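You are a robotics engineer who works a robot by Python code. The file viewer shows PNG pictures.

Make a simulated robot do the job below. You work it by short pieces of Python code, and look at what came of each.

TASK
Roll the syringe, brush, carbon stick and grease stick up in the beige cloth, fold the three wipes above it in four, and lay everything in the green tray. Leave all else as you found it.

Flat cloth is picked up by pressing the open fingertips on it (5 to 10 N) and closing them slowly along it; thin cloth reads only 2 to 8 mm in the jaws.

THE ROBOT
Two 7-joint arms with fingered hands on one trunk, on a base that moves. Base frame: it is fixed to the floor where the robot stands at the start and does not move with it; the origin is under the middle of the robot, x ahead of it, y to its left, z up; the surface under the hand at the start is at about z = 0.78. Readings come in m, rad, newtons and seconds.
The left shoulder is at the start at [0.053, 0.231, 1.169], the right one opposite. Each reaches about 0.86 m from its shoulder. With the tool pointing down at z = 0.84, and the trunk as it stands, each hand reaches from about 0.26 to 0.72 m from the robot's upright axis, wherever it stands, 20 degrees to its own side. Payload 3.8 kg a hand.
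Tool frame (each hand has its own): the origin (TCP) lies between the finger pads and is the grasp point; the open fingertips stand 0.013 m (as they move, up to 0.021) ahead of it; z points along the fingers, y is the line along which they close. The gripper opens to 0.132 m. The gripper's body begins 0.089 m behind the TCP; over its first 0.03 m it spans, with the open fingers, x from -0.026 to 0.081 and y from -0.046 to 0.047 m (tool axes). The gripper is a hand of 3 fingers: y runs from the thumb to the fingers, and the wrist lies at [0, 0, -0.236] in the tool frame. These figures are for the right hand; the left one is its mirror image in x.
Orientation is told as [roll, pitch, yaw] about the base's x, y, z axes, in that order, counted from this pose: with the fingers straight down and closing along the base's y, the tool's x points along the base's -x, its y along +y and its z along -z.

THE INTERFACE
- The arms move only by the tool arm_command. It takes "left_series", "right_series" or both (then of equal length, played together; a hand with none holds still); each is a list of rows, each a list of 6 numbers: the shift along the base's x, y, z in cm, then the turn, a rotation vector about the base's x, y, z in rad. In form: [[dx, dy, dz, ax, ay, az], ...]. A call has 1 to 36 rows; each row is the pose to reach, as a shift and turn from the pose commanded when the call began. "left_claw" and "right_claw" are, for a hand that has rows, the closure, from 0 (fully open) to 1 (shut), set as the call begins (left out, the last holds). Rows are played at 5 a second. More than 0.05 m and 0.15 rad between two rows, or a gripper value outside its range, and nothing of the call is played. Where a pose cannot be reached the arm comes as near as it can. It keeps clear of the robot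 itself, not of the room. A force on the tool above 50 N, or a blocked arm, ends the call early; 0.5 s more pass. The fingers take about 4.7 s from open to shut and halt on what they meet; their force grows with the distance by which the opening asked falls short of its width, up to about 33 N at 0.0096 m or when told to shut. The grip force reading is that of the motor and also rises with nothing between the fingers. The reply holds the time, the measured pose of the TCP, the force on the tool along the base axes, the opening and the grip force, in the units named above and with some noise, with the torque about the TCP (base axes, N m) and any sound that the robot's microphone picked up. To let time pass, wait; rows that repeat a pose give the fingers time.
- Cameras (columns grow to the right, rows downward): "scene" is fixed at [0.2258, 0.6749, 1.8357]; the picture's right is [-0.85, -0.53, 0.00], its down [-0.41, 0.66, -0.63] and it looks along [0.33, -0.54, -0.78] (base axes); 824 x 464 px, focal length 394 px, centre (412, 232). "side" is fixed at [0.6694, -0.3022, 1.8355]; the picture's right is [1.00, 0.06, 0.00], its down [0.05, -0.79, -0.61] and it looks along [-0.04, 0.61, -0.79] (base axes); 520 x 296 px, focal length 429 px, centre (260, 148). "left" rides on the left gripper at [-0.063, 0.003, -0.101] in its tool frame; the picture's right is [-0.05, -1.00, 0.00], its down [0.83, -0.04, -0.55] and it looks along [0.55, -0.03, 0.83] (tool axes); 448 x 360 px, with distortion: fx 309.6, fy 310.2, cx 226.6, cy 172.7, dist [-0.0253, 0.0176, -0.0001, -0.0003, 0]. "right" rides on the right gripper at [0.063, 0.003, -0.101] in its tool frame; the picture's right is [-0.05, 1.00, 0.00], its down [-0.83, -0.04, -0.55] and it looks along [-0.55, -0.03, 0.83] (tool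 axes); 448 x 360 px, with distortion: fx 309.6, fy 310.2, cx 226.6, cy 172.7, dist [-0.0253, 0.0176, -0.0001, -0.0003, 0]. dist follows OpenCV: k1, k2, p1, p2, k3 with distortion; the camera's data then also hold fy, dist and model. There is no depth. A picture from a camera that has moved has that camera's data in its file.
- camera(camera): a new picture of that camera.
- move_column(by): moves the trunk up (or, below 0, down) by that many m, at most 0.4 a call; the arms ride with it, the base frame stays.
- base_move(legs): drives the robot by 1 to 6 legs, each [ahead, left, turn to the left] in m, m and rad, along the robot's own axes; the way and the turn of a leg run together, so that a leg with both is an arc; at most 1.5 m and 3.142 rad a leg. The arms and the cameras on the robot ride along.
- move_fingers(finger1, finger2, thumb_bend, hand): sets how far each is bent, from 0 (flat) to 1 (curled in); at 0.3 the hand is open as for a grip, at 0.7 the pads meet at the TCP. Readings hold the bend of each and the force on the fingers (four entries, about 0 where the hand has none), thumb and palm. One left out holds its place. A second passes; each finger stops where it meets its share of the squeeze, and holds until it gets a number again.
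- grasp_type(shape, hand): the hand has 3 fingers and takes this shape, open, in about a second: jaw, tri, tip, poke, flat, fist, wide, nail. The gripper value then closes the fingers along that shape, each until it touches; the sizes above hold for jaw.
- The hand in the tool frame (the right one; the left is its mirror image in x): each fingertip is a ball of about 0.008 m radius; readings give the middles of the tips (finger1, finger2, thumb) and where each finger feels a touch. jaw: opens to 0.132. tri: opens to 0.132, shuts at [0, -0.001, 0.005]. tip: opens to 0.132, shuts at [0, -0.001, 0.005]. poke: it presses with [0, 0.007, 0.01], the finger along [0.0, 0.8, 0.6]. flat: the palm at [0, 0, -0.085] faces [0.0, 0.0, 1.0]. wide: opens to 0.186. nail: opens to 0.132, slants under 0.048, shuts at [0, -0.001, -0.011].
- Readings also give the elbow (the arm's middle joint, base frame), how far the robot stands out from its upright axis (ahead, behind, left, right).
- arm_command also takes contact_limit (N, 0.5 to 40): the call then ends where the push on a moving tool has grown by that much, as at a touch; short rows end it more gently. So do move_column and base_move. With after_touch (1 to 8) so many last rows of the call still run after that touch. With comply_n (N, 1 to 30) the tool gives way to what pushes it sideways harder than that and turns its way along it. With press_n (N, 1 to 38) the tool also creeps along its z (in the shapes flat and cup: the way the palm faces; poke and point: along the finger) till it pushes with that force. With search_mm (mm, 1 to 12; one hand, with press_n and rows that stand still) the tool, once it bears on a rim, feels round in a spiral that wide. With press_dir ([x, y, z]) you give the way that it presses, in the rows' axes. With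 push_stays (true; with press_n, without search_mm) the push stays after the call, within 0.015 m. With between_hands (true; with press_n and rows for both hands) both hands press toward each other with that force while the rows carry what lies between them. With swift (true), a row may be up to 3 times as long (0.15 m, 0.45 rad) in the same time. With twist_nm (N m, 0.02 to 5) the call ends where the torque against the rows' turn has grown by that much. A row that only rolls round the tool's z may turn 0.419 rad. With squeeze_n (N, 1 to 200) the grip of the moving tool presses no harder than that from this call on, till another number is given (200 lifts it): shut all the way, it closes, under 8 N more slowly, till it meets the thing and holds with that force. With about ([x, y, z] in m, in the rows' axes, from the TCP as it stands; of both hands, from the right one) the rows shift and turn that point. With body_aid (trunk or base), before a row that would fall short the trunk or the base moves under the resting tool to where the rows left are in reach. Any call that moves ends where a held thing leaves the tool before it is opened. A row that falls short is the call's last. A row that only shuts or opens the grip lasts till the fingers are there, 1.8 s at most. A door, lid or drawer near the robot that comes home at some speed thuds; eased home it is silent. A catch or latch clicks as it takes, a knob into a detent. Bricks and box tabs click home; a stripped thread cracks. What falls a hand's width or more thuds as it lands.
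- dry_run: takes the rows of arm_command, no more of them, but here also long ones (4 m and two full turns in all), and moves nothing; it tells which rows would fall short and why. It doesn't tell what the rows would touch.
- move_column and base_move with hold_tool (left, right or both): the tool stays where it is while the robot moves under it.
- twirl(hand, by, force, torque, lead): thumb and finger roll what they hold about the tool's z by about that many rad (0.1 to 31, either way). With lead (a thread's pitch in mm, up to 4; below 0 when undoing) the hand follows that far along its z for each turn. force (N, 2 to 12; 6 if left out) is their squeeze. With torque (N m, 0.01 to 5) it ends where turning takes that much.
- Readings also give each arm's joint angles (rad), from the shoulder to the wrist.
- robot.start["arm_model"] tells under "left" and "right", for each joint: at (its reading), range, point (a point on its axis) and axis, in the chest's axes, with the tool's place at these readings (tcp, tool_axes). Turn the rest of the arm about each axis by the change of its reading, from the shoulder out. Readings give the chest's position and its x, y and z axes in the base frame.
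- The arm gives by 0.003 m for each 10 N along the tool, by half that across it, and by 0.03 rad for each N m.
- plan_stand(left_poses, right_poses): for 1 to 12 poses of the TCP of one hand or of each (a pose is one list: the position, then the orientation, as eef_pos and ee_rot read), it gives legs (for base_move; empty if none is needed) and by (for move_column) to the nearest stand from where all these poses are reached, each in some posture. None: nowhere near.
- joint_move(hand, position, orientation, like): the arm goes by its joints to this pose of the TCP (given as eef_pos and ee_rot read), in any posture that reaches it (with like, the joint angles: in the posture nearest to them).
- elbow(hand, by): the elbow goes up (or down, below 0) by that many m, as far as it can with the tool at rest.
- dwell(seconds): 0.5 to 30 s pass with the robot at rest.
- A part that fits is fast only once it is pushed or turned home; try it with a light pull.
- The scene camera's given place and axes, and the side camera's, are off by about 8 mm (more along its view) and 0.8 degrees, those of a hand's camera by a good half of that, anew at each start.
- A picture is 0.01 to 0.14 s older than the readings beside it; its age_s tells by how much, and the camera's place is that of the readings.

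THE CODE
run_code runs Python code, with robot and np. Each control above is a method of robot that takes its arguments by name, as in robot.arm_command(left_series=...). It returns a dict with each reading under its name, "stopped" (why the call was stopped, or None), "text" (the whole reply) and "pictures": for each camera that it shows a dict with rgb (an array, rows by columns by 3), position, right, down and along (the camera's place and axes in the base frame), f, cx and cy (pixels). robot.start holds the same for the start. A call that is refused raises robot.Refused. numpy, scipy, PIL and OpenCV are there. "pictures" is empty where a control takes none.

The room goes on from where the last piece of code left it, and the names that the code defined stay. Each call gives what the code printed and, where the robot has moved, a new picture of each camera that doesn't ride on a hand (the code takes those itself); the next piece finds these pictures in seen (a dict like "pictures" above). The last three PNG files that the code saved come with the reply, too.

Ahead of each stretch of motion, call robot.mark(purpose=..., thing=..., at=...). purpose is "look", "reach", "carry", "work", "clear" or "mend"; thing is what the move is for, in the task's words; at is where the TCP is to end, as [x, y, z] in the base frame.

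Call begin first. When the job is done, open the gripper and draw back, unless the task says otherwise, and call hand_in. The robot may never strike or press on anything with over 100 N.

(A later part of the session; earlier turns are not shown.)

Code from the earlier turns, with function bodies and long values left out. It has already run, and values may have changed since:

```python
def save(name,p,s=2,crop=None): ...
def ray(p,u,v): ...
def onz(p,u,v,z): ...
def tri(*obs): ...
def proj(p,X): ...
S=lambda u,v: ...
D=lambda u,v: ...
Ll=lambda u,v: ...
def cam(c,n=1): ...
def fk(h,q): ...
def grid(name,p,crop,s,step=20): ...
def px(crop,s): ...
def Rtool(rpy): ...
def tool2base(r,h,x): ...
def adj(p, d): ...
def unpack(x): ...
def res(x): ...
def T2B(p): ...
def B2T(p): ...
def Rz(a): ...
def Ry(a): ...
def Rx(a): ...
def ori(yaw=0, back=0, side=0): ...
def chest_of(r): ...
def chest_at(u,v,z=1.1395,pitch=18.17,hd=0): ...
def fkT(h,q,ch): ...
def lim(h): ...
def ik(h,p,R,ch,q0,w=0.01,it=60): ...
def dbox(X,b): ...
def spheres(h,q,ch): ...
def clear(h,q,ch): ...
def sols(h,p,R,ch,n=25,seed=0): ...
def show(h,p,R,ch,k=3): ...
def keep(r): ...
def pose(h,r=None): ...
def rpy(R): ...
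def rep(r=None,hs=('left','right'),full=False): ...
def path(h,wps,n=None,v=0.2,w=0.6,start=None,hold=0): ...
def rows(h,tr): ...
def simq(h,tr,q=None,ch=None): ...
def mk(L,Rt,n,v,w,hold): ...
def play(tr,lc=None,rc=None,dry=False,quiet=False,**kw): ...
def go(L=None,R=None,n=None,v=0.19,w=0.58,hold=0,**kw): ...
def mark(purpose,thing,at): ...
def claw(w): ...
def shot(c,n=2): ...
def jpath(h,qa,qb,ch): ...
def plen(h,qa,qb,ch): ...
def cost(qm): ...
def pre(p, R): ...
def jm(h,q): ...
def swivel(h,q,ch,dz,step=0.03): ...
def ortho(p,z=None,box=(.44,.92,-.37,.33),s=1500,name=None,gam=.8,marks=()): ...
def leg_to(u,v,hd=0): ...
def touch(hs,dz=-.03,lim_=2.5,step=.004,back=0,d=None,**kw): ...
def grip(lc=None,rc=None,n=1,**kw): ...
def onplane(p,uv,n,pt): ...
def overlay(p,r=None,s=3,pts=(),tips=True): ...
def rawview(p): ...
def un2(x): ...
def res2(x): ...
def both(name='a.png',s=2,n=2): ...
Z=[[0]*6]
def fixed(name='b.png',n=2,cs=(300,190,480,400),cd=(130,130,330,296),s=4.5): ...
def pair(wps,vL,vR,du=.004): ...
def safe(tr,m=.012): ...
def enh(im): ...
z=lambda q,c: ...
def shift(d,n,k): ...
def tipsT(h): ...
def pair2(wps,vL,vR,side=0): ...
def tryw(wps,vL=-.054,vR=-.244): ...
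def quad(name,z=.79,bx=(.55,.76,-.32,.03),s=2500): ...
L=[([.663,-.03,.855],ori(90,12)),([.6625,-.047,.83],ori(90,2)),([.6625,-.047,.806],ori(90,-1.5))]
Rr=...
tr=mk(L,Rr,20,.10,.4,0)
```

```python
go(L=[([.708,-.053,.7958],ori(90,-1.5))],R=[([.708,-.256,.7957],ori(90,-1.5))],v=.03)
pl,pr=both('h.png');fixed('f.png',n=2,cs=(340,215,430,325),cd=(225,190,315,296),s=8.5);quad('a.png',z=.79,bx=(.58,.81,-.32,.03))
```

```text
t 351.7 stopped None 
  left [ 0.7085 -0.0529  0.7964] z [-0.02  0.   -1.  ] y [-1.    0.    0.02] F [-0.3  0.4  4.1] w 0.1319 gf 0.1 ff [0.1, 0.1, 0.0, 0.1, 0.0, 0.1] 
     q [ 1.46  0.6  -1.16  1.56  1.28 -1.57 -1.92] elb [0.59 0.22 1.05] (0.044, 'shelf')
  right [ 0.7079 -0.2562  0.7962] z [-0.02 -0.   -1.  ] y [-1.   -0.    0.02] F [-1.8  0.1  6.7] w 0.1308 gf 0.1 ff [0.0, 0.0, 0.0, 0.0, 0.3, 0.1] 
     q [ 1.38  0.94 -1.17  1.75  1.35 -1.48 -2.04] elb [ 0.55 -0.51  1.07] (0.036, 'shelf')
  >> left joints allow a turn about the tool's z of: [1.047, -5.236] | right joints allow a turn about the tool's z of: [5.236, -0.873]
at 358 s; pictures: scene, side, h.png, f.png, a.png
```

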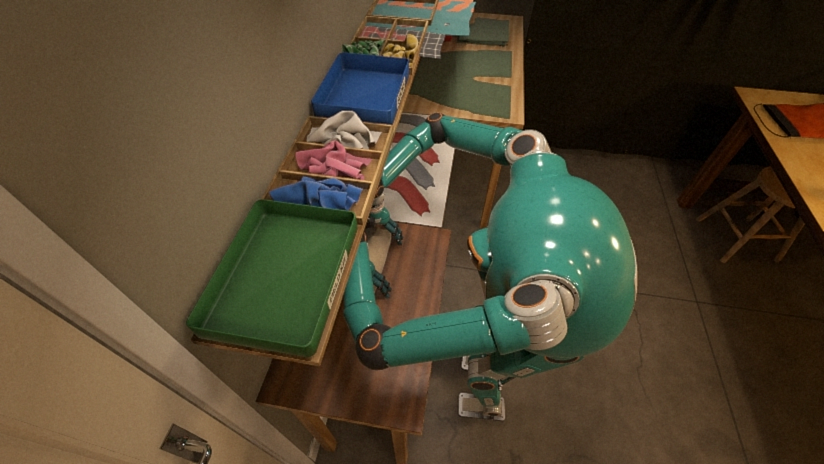

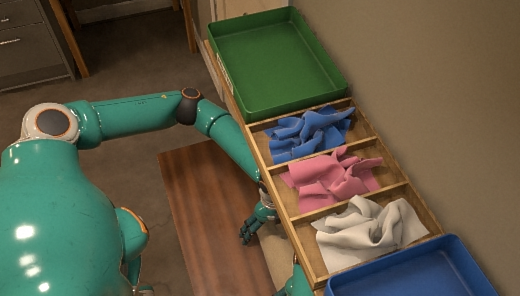

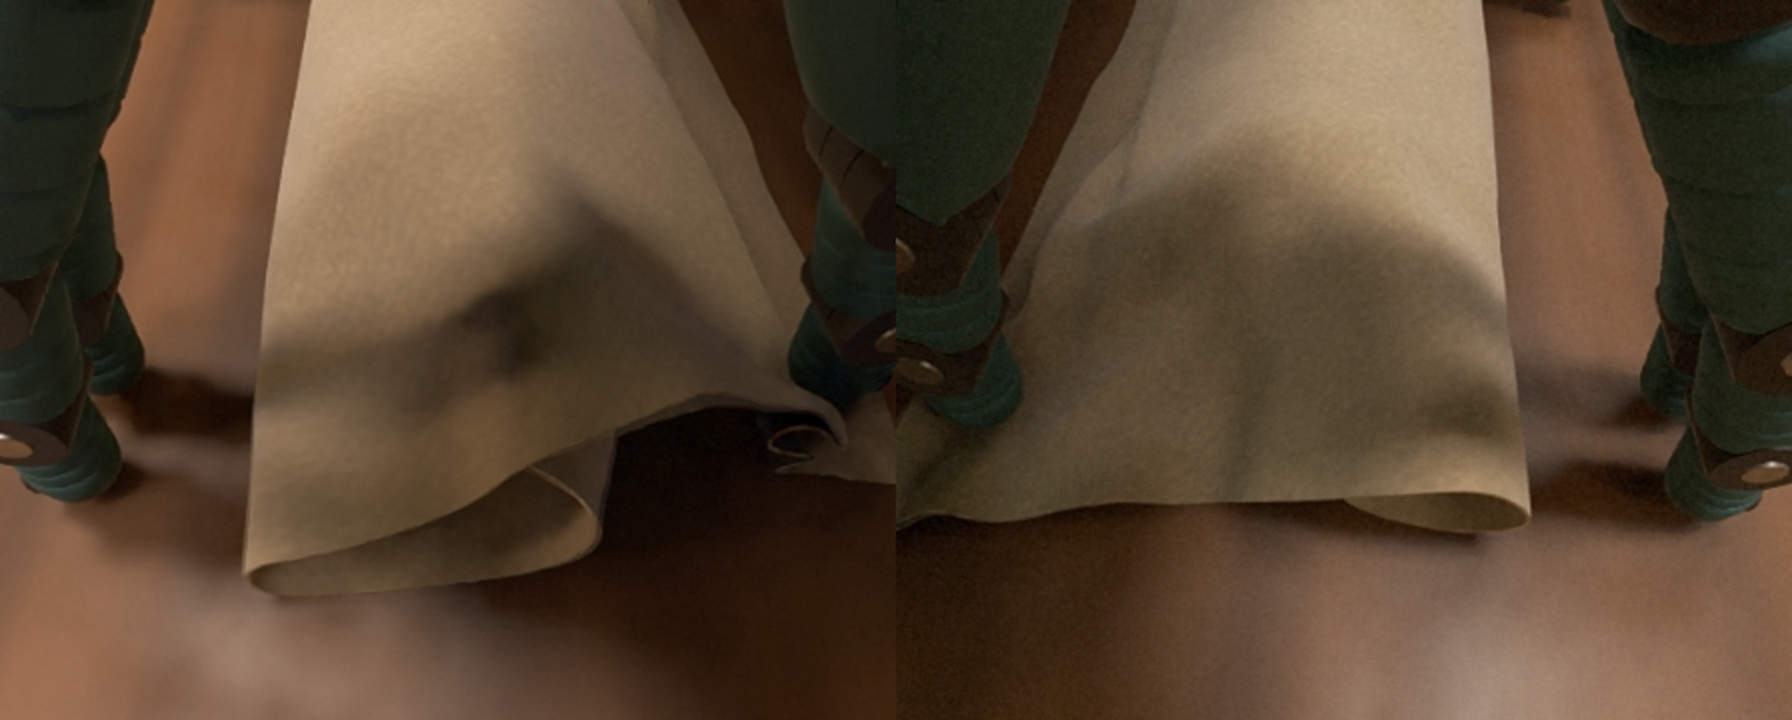

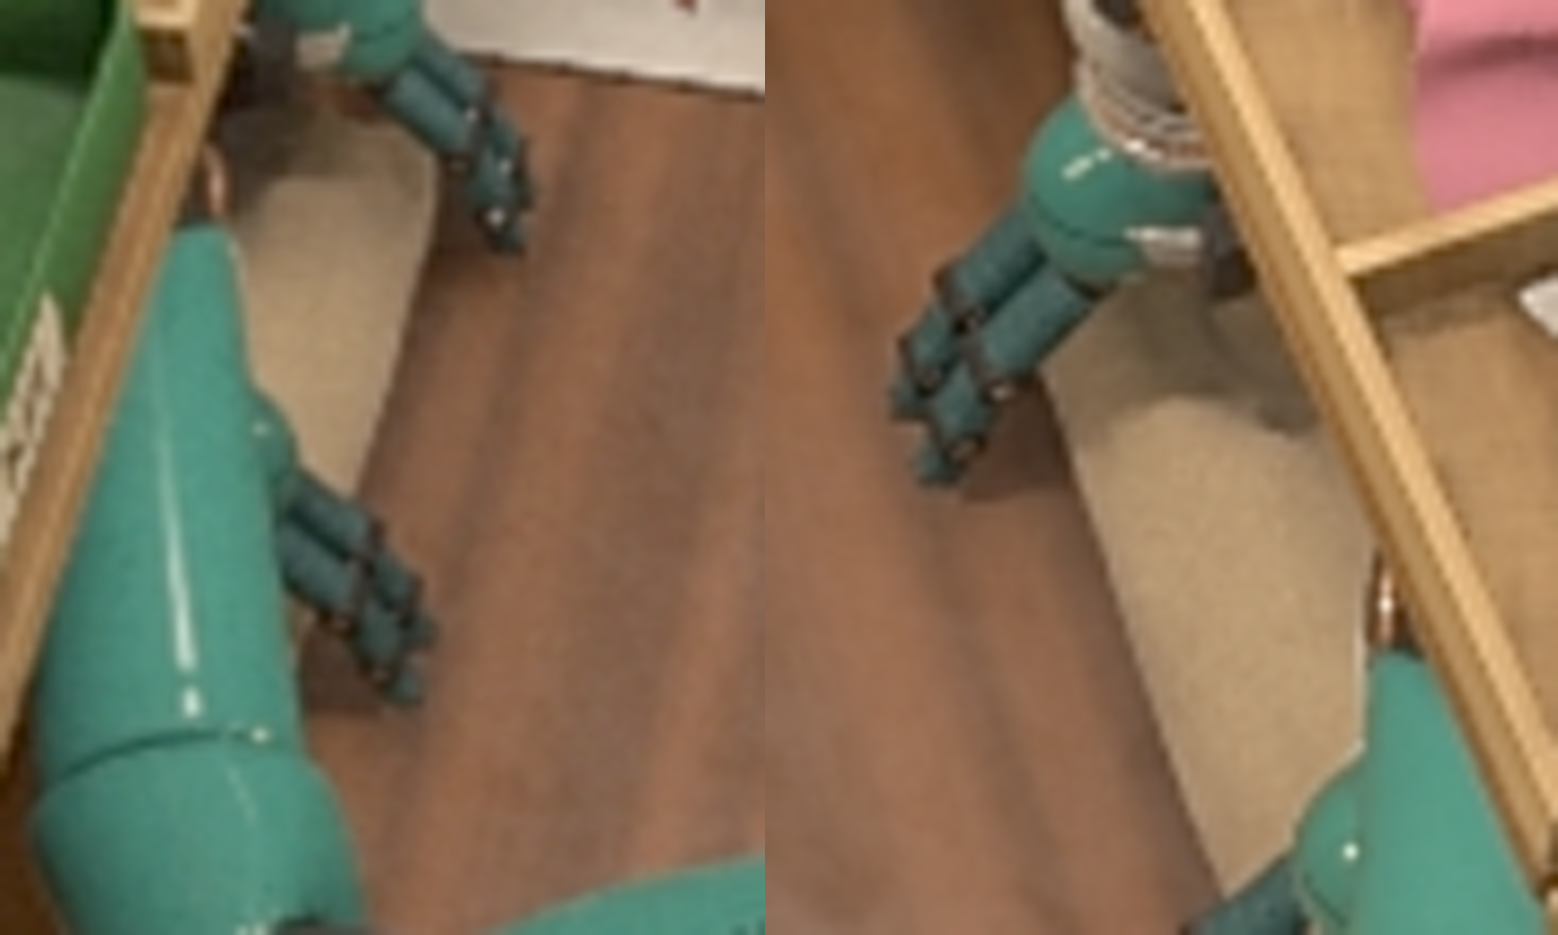

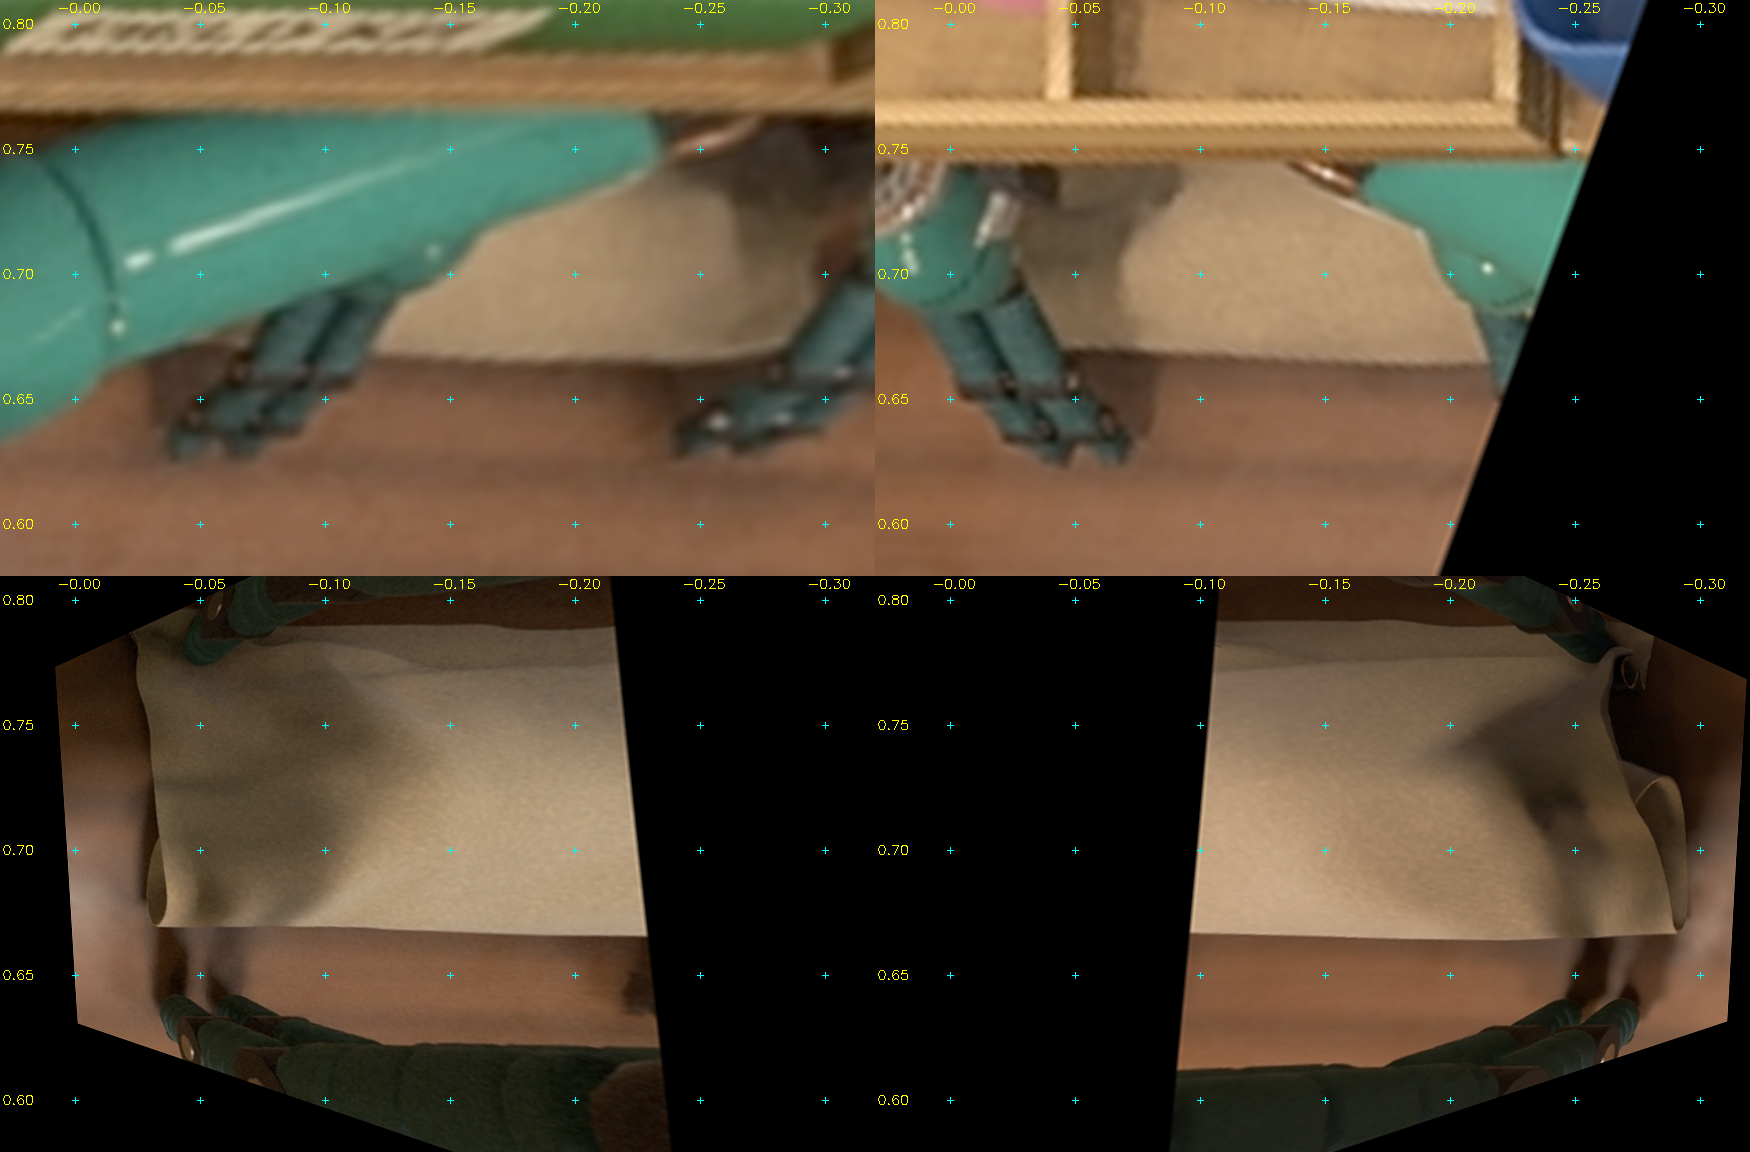

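```python
mark('reach','beige cloth roll',[.698,-.158,.797])
go(L=[([.708,-.053,.812],ori(90,0))],R=[([.708,-.257,.814],ori(90,0))],v=.06,quiet=True)
go(L=[([.702,-.051,.814],ori(90,0)),([.698,-.050,.811],ori(90,0))],R=[([.702,-.263,.816],ori(90,0)),([.698,-.266,.812],ori(90,0))],n=9,lc=claw(.074),rc=claw(.074),quiet=True)
go(L=[([.698,-.050,.7985],ori(90,0))],R=[([.698,-.266,.7985],ori(90,0))],v=.04)
pl,pr=both('h.png')
```

```text
t 362.5 stopped None 
  left [ 0.6979 -0.0498  0.799 ] z [ 0.  0. -1.] y [-1.  0. -0.] F [-0.2  0.1  0.1] w 0.0737 gf 0.1 ff [0.1, 0.0, 0.0, 0.0, 0.1, 0.1] 
     q [ 1.45  0.62 -1.16  1.64  1.25 -1.57 -1.87] elb [0.58 0.23 1.04] (0.045, 'shelf')
  right [ 0.698  -0.2656  0.7983] z [ 0.    0.01 -1.  ] y [-1. -0. -0.] F [ 0.2 -0.4  0.3] w 0.0737 gf 0.2 ff [0.0, 0.1, 0.0, 0.1, 0.1, 0.0] 
     q [ 1.35  0.99 -1.16  1.83  1.33 -1.46 -2.02] elb [ 0.54 -0.52  1.07] (0.039, 'shelf')
  >> left joints allow a turn about the tool's z of: [1.047, -5.061] | right joints allow a turn about the tool's z of: [5.236, -0.873]
at 363 s; pictures: scene, side, h.png
```

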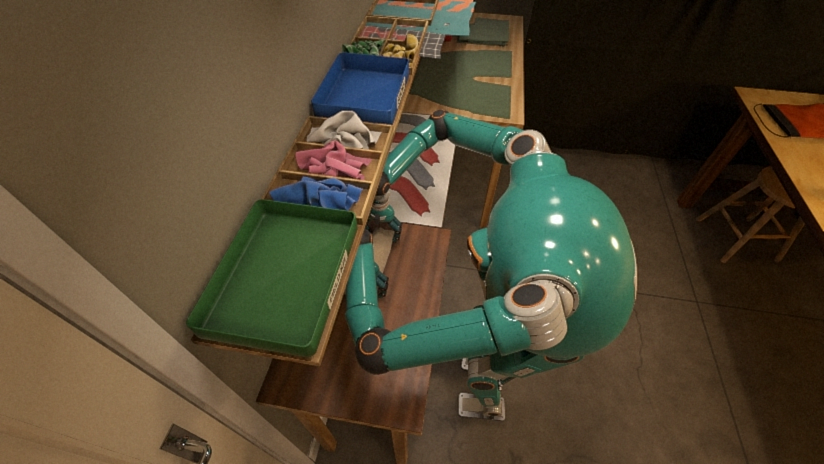

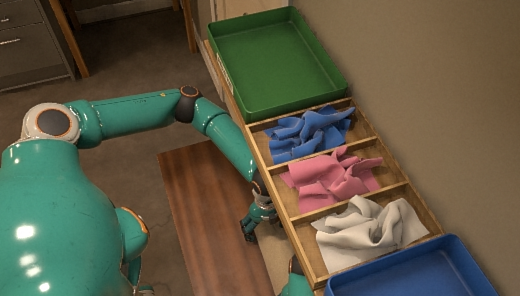

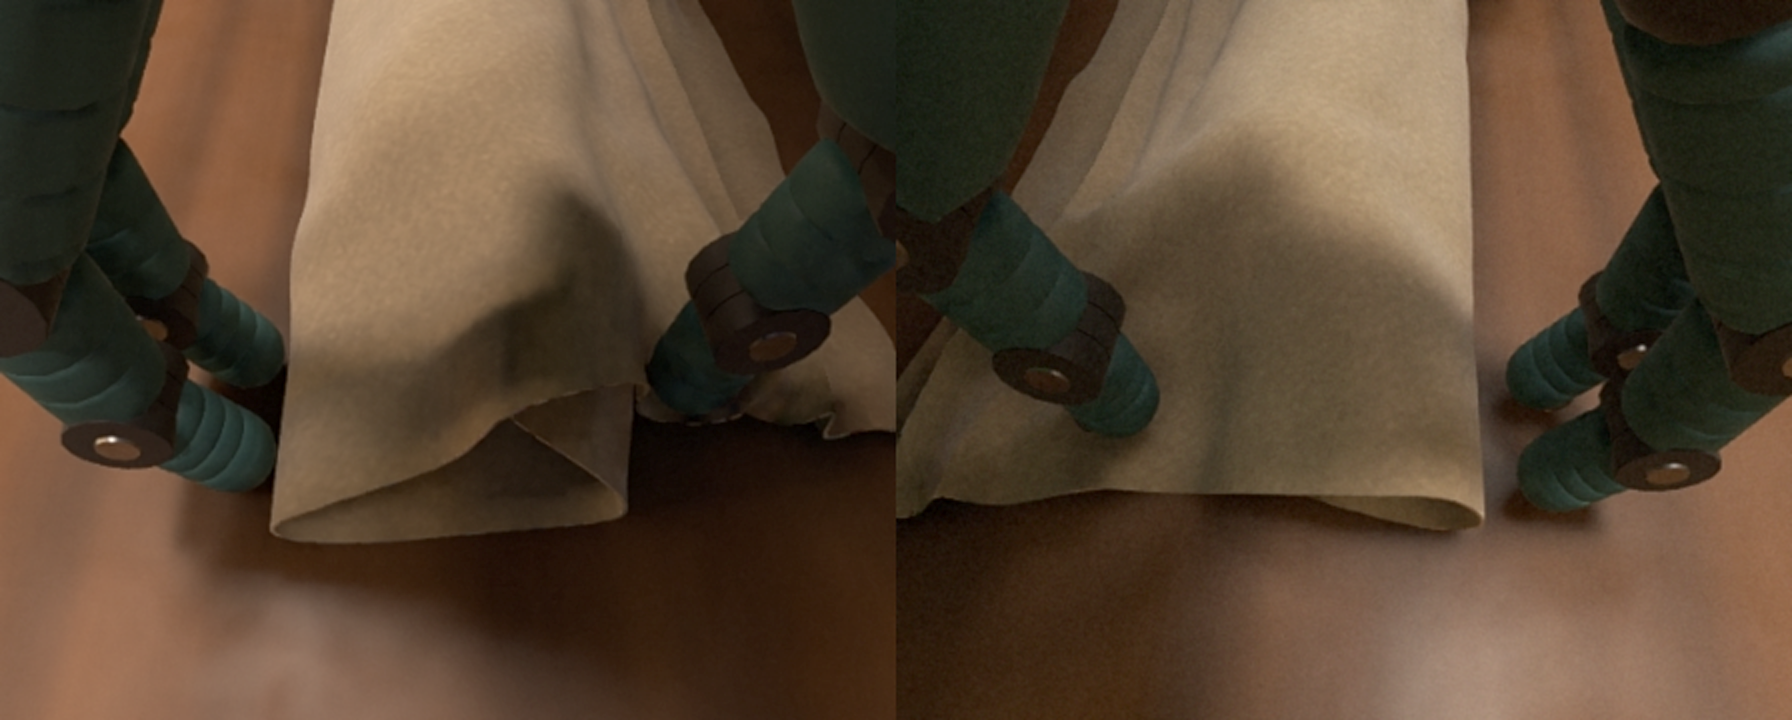

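```python
mark('work','beige cloth roll',[.698,-.158,.797])
r=keep(robot.arm_command(left_series=Z*2,right_series=Z*2,press_n=4));rep(r)
r=keep(robot.arm_command(left_series=shift([0,-.003,0],9,9),right_series=shift([0,.003,0],9,9),press_n=4,left_claw=1.,right_claw=1.,squeeze_n=22));rep(r)
pl,pr=both('h.png')
```

```text
t 363.4 stopped None 
  left [ 0.6978 -0.0499  0.7956] z [ 0.  0. -1.] y [-1.  0. -0.] F [ 0.1 -0.   1.5] w 0.0737 gf 0.1 ff [0.0, 1.1, 0.0, 0.0, 0.0, 0.0] 
     q [ 1.44  0.62 -1.16  1.64  1.25 -1.57 -1.87] elb [0.58 0.23 1.04] (0.048, 'shelf')
  right [ 0.6977 -0.2657  0.7959] z [ 0.01  0.01 -1.  ] y [-1.   -0.   -0.01] F [ 0.8 -0.4  2.3] w 0.0737 gf 0.1 ff [0.9, 0.0, 0.0, 0.0, 0.1, 0.1] 
     q [ 1.35  0.99 -1.16  1.83  1.32 -1.46 -2.02] elb [ 0.54 -0.52  1.07] (0.041, 'shelf')
  >> left joints allow a turn about the tool's z of: [1.047, -5.061] | right joints allow a turn about the tool's z of: [5.236, -0.873]
t 368.7 stopped None 
  left [ 0.6975 -0.0524  0.7969] z [ 0.  0. -1.] y [-1.  0. -0.] F [-0.1  0.2  3. ] w 0.0 gf 21.9 ff [0.0, 0.0, 0.0, 0.0, 0.0, 0.0] 
     q [ 1.45  0.61 -1.16  1.64  1.25 -1.57 -1.87] elb [0.58 0.22 1.04] (0.047, 'shelf')
  right [ 0.6979 -0.2631  0.7974] z [ 0.    0.01 -1.  ] y [-1. -0. -0.] F [ 0.5 -0.6  2.9] w 0.0 gf 22.0 ff [0.1, 0.0, 0.0, 0.0, 0.1, 0.0] 
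     q [ 1.35  0.98 -1.16  1.82  1.33 -1.46 -2.02] elb [ 0.54 -0.52  1.07] (0.039, 'shelf')
  >> left joints allow a turn about the tool's z of: [1.047, -5.061] | right joints allow a turn about the tool's z of: [5.236, -0.873]
at 371 s; pictures: scene, side, h.png
```

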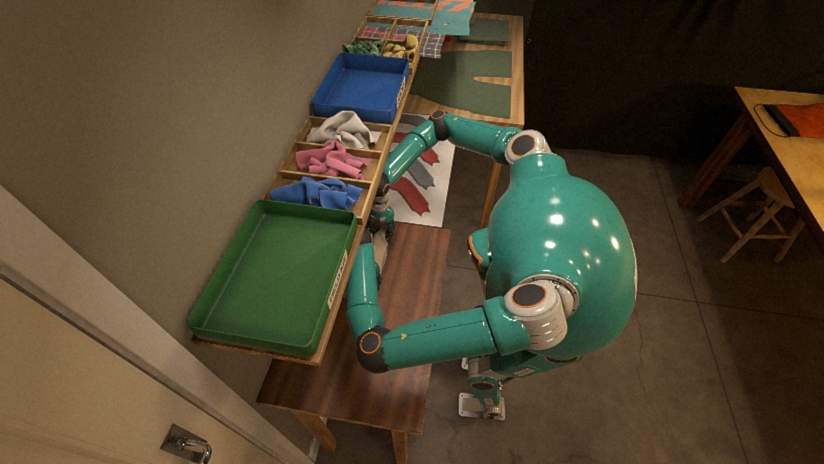

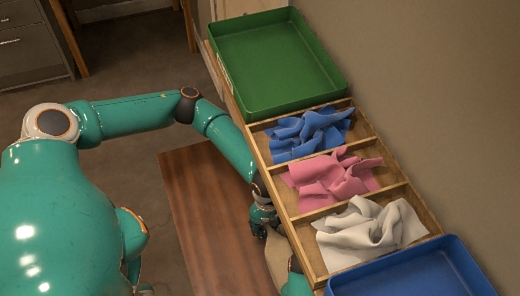

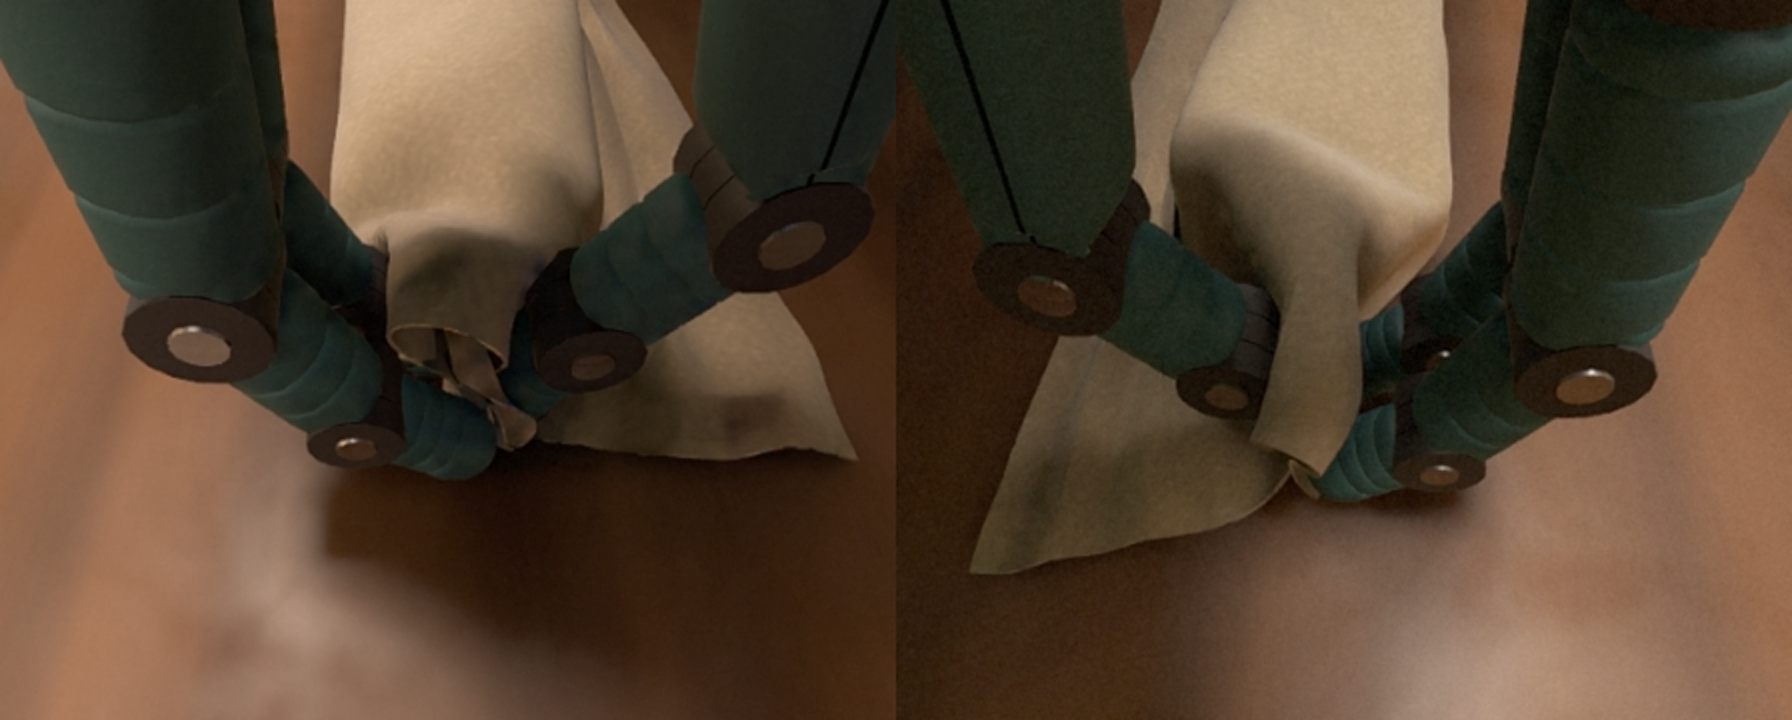

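```python
tr=mk([([.696,-.054,.815],ori(90,3)),([.685,-.056,.842],ori(90,10))],[([.696,-.261,.815],ori(90,3)),([.685,-.259,.842],ori(90,10))],None,.05,.3,0)
if safe(tr):
    play(tr)
    pl,pr=both('h.png');fixed('f.png',n=2,cs=(340,215,430,325),cd=(225,190,315,296),s=8.5)
```

```text
sim left 7 (array([ 1.49,  0.68, -1.15,  1.88,  1.15, -1.62, -1.68]), array([0.58, 0.24, 1.06]), (0.017, 'shelf'), np.float64(0.0002))
  sim right 7 (array([ 1.38,  1.07, -1.13,  2.07,  1.21, -1.49, -1.83]), array([ 0.54, -0.54,  1.09]), (0.017, 'shelf'), np.float64(0.0002))
t 375.4 stopped None 
  left [ 0.6854 -0.0562  0.8401] z [ 0.17 -0.   -0.98] y [-0.98 -0.01 -0.17] F [ 0.2 -0.1 -0.5] w 0.0 gf 22.4 ff [0.0, 0.0, 0.0, 0.1, 0.0, 0.0] 
     q [ 1.48  0.68 -1.15  1.88  1.14 -1.61 -1.68] elb [0.58 0.24 1.06] (0.019, 'shelf')
  right [ 0.6844 -0.2584  0.8406] z [ 0.17 -0.   -0.99] y [-0.99  0.   -0.17] F [ 0.3  0.3 -0.7] w 0.0 gf 22.0 ff [0.0, 0.0, 0.1, 0.0, 0.0, 0.1] 
     q [ 1.38  1.06 -1.13  2.07  1.21 -1.49 -1.83] elb [ 0.54 -0.54  1.09] (0.018, 'shelf')
  >> left joints allow a turn about the tool's z of: [1.396, -4.887] | right joints allow a turn about the tool's z of: [5.061, -1.222]
at 377 s; pictures: scene, side, h.png, f.png
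```

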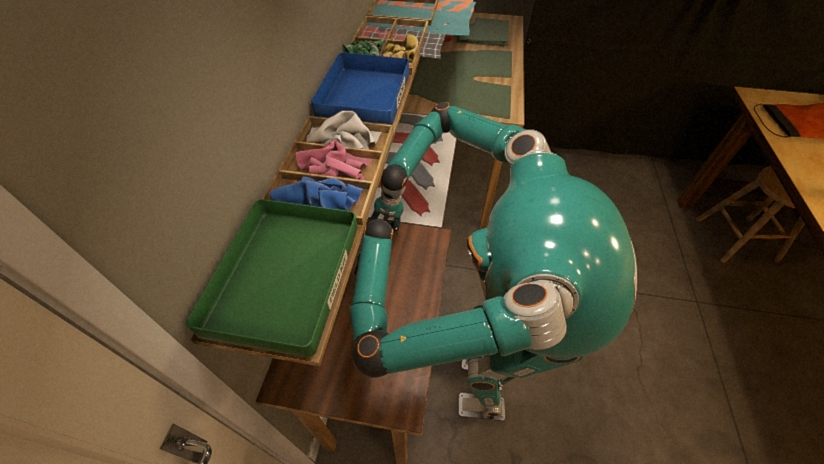

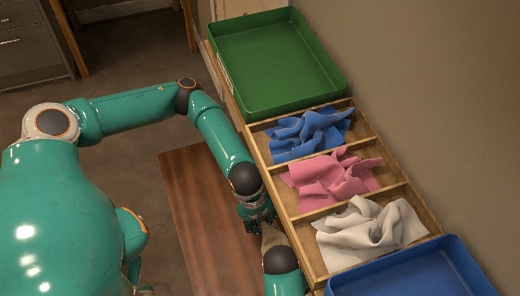

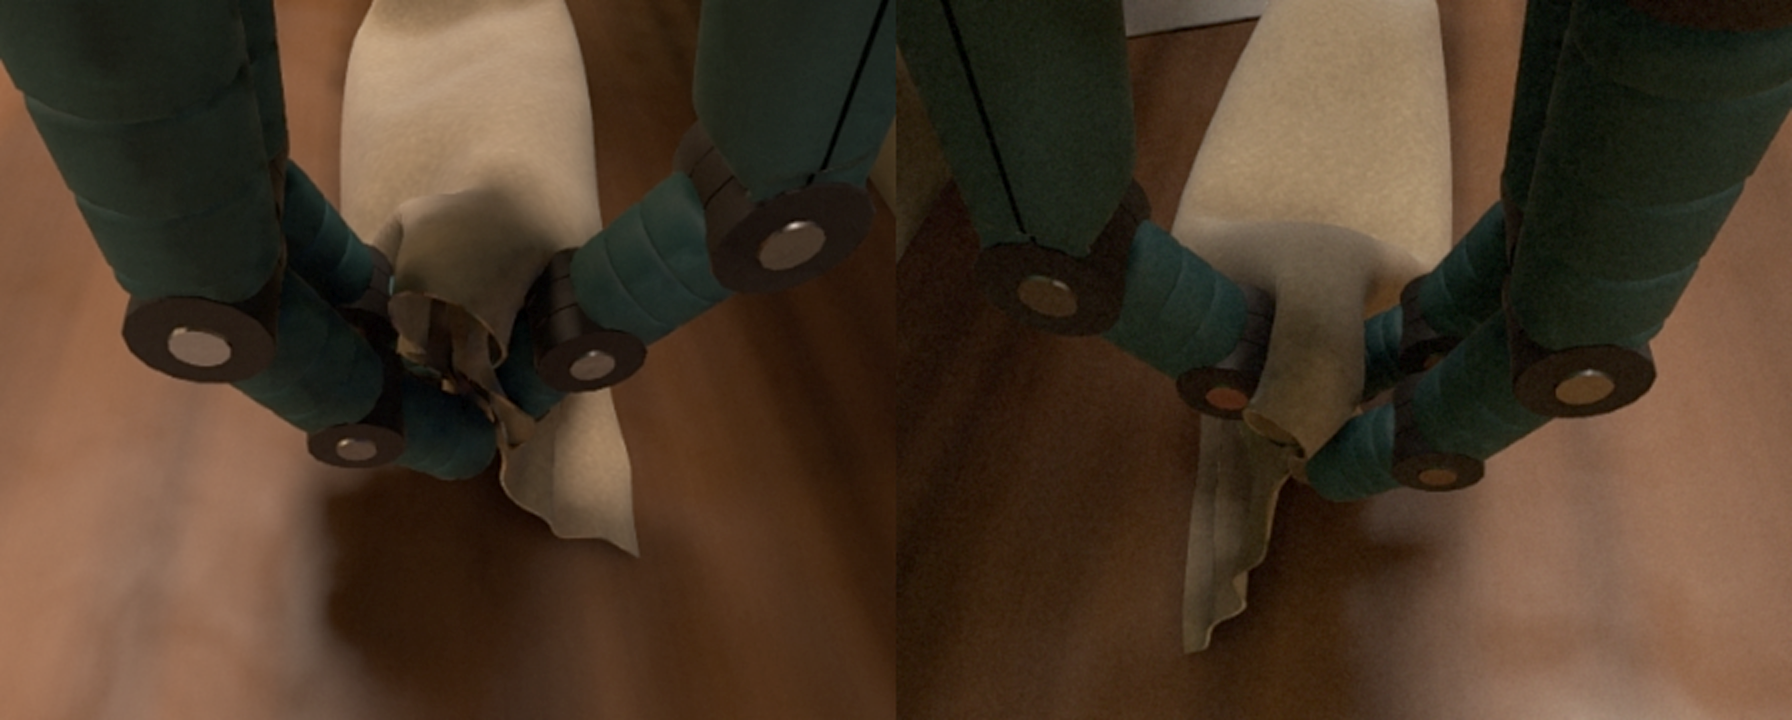

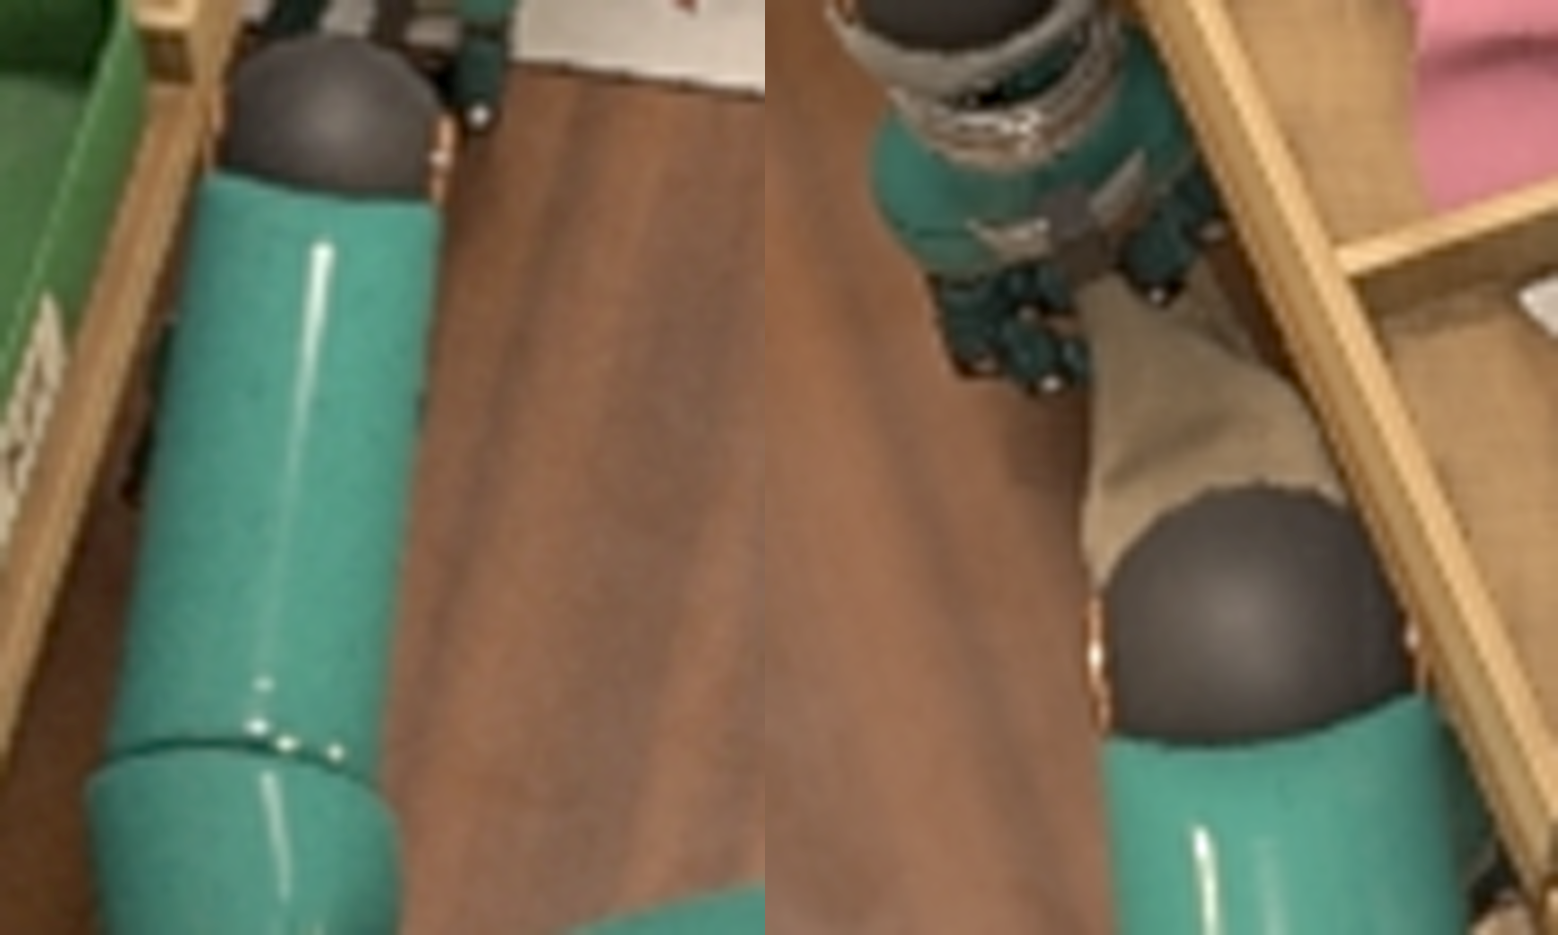

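```python
P=pair([(.665,.862,ori(90,17)),(.640,.886,ori(90,22))],-.053,-.262,0)
tr=mk(P['L'],P['R'],None,.06,.3,0)
if safe(tr):
    play(tr)
    pl,pr=both('h.png')
```

```text
sim left 8 (array([ 1.53,  0.71, -1.17,  2.22,  1.01, -1.76, -1.41]), array([0.59, 0.24, 1.08]), (0.021, 'shelf'), np.float64(0.0))
  sim right 8 (array([ 1.38,  1.17, -1.1 ,  2.43,  1.04, -1.57, -1.58]), array([ 0.52, -0.56,  1.11]), (0.02, 'shelf'), np.float64(0.0002))
t 379.1 stopped None 
  left [ 0.6401 -0.0534  0.8862] z [ 0.37  0.   -0.93] y [-0.93  0.   -0.37] F [-0.1 -0.6 -0.4] w 0.0 gf 22.1 ff [0.1, 0.0, 0.0, 0.0, 0.1, 0.0] 
     q [ 1.53  0.7  -1.17  2.21  1.02 -1.76 -1.42] elb [0.59 0.24 1.08] (0.033, 'shelf')
  right [ 0.6406 -0.2624  0.8857] z [ 0.37  0.   -0.93] y [-0.93  0.   -0.37] F [ 0.1  0.6 -1.6] w 0.0 gf 21.6 ff [0.0, 0.1, 0.1, 0.0, 0.0, 0.0] 
     q [ 1.38  1.17 -1.1   2.42  1.04 -1.57 -1.58] elb [ 0.52 -0.56  1.11] (0.067, 'shelf')
  >> left joints allow a turn about the tool's z of: [1.745, -4.538] | right joints allow a turn about the tool's z of: [4.887, -1.571]
at 380 s; pictures: scene, side, h.png
```

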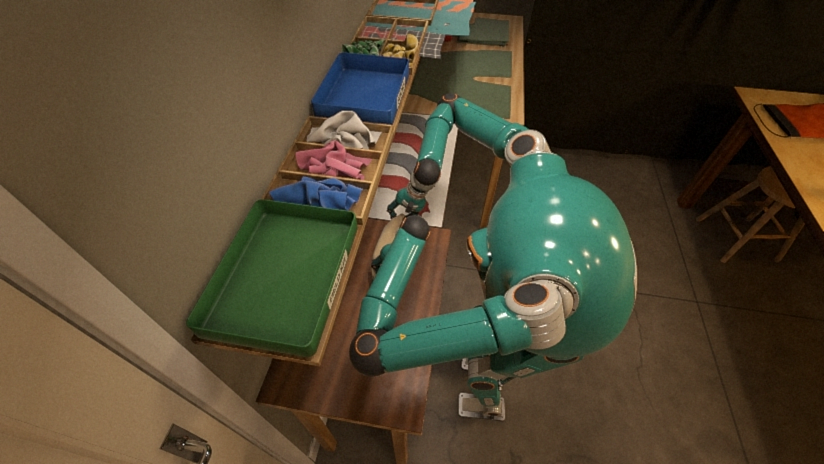

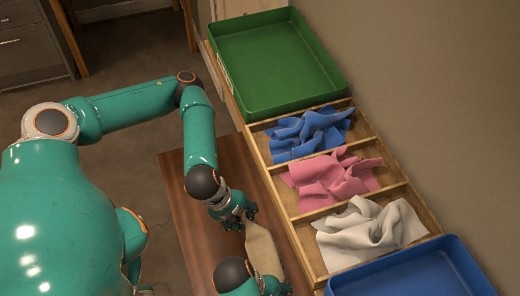

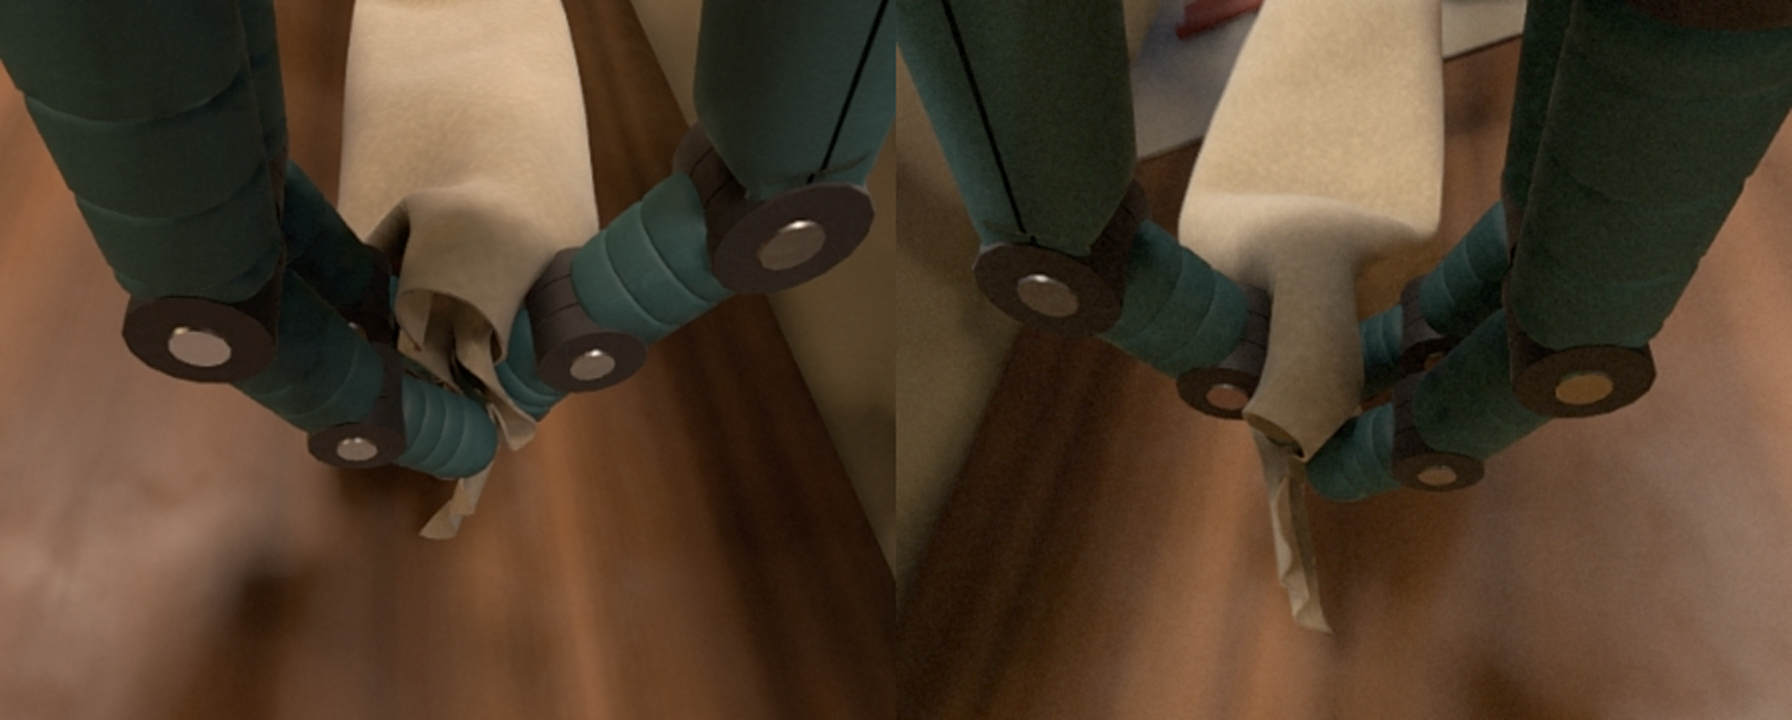

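```python
mark('work','beige cloth roll',[.776,-.158,.803])
P=pair([(.662,.866,ori(90,20)),(.695,.847,ori(90,17)),(.735,.831,ori(90,14)),(.768,.819,ori(90,10))],-.053,-.262,0)
tr=mk(P['L'],P['R'],None,.06,.3,0)
if safe(tr):
    play(tr)
    pl,pr=both('h.png')
```

```text
sim left 16 (array([ 1.52,  0.61, -1.17,  1.53,  1.15, -1.5 , -1.94]), array([0.59, 0.21, 1.06]), (0.024, 'shelf'), np.float64(0.0002))
  sim right 16 (array([ 1.42,  0.95, -1.15,  1.71,  1.22, -1.41, -2.06]), array([ 0.56, -0.51,  1.08]), (0.019, 'shelf'), np.float64(0.0002))
t 383.6 stopped None 
  left [ 0.7677 -0.053   0.8195] z [ 0.18 -0.   -0.98] y [-0.98 -0.   -0.18] F [-0.2 -0.4 -0.4] w 0.0 gf 22.0 ff [0.0, 0.1, 0.0, 0.1, 0.1, 0.1] 
     q [ 1.52  0.61 -1.17  1.54  1.14 -1.49 -1.93] elb [0.59 0.22 1.06] (0.024, 'shelf')
  right [ 0.7674 -0.2617  0.8193] z [ 0.18 -0.   -0.98] y [-0.98 -0.01 -0.18] F [ 0.2  0.  -0.8] w 0.0 gf 21.8 ff [0.0, 0.0, 0.0, 0.0, 0.1, 0.1] 
     q [ 1.41  0.95 -1.14  1.72  1.2  -1.42 -2.06] elb [ 0.56 -0.51  1.08] (0.02, 'shelf')
  >> left joints allow a turn about the tool's z of: [1.047, -5.934] | right joints allow a turn about the tool's z of: [5.585, -0.873]
at 384 s; pictures: scene, side, h.png
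```

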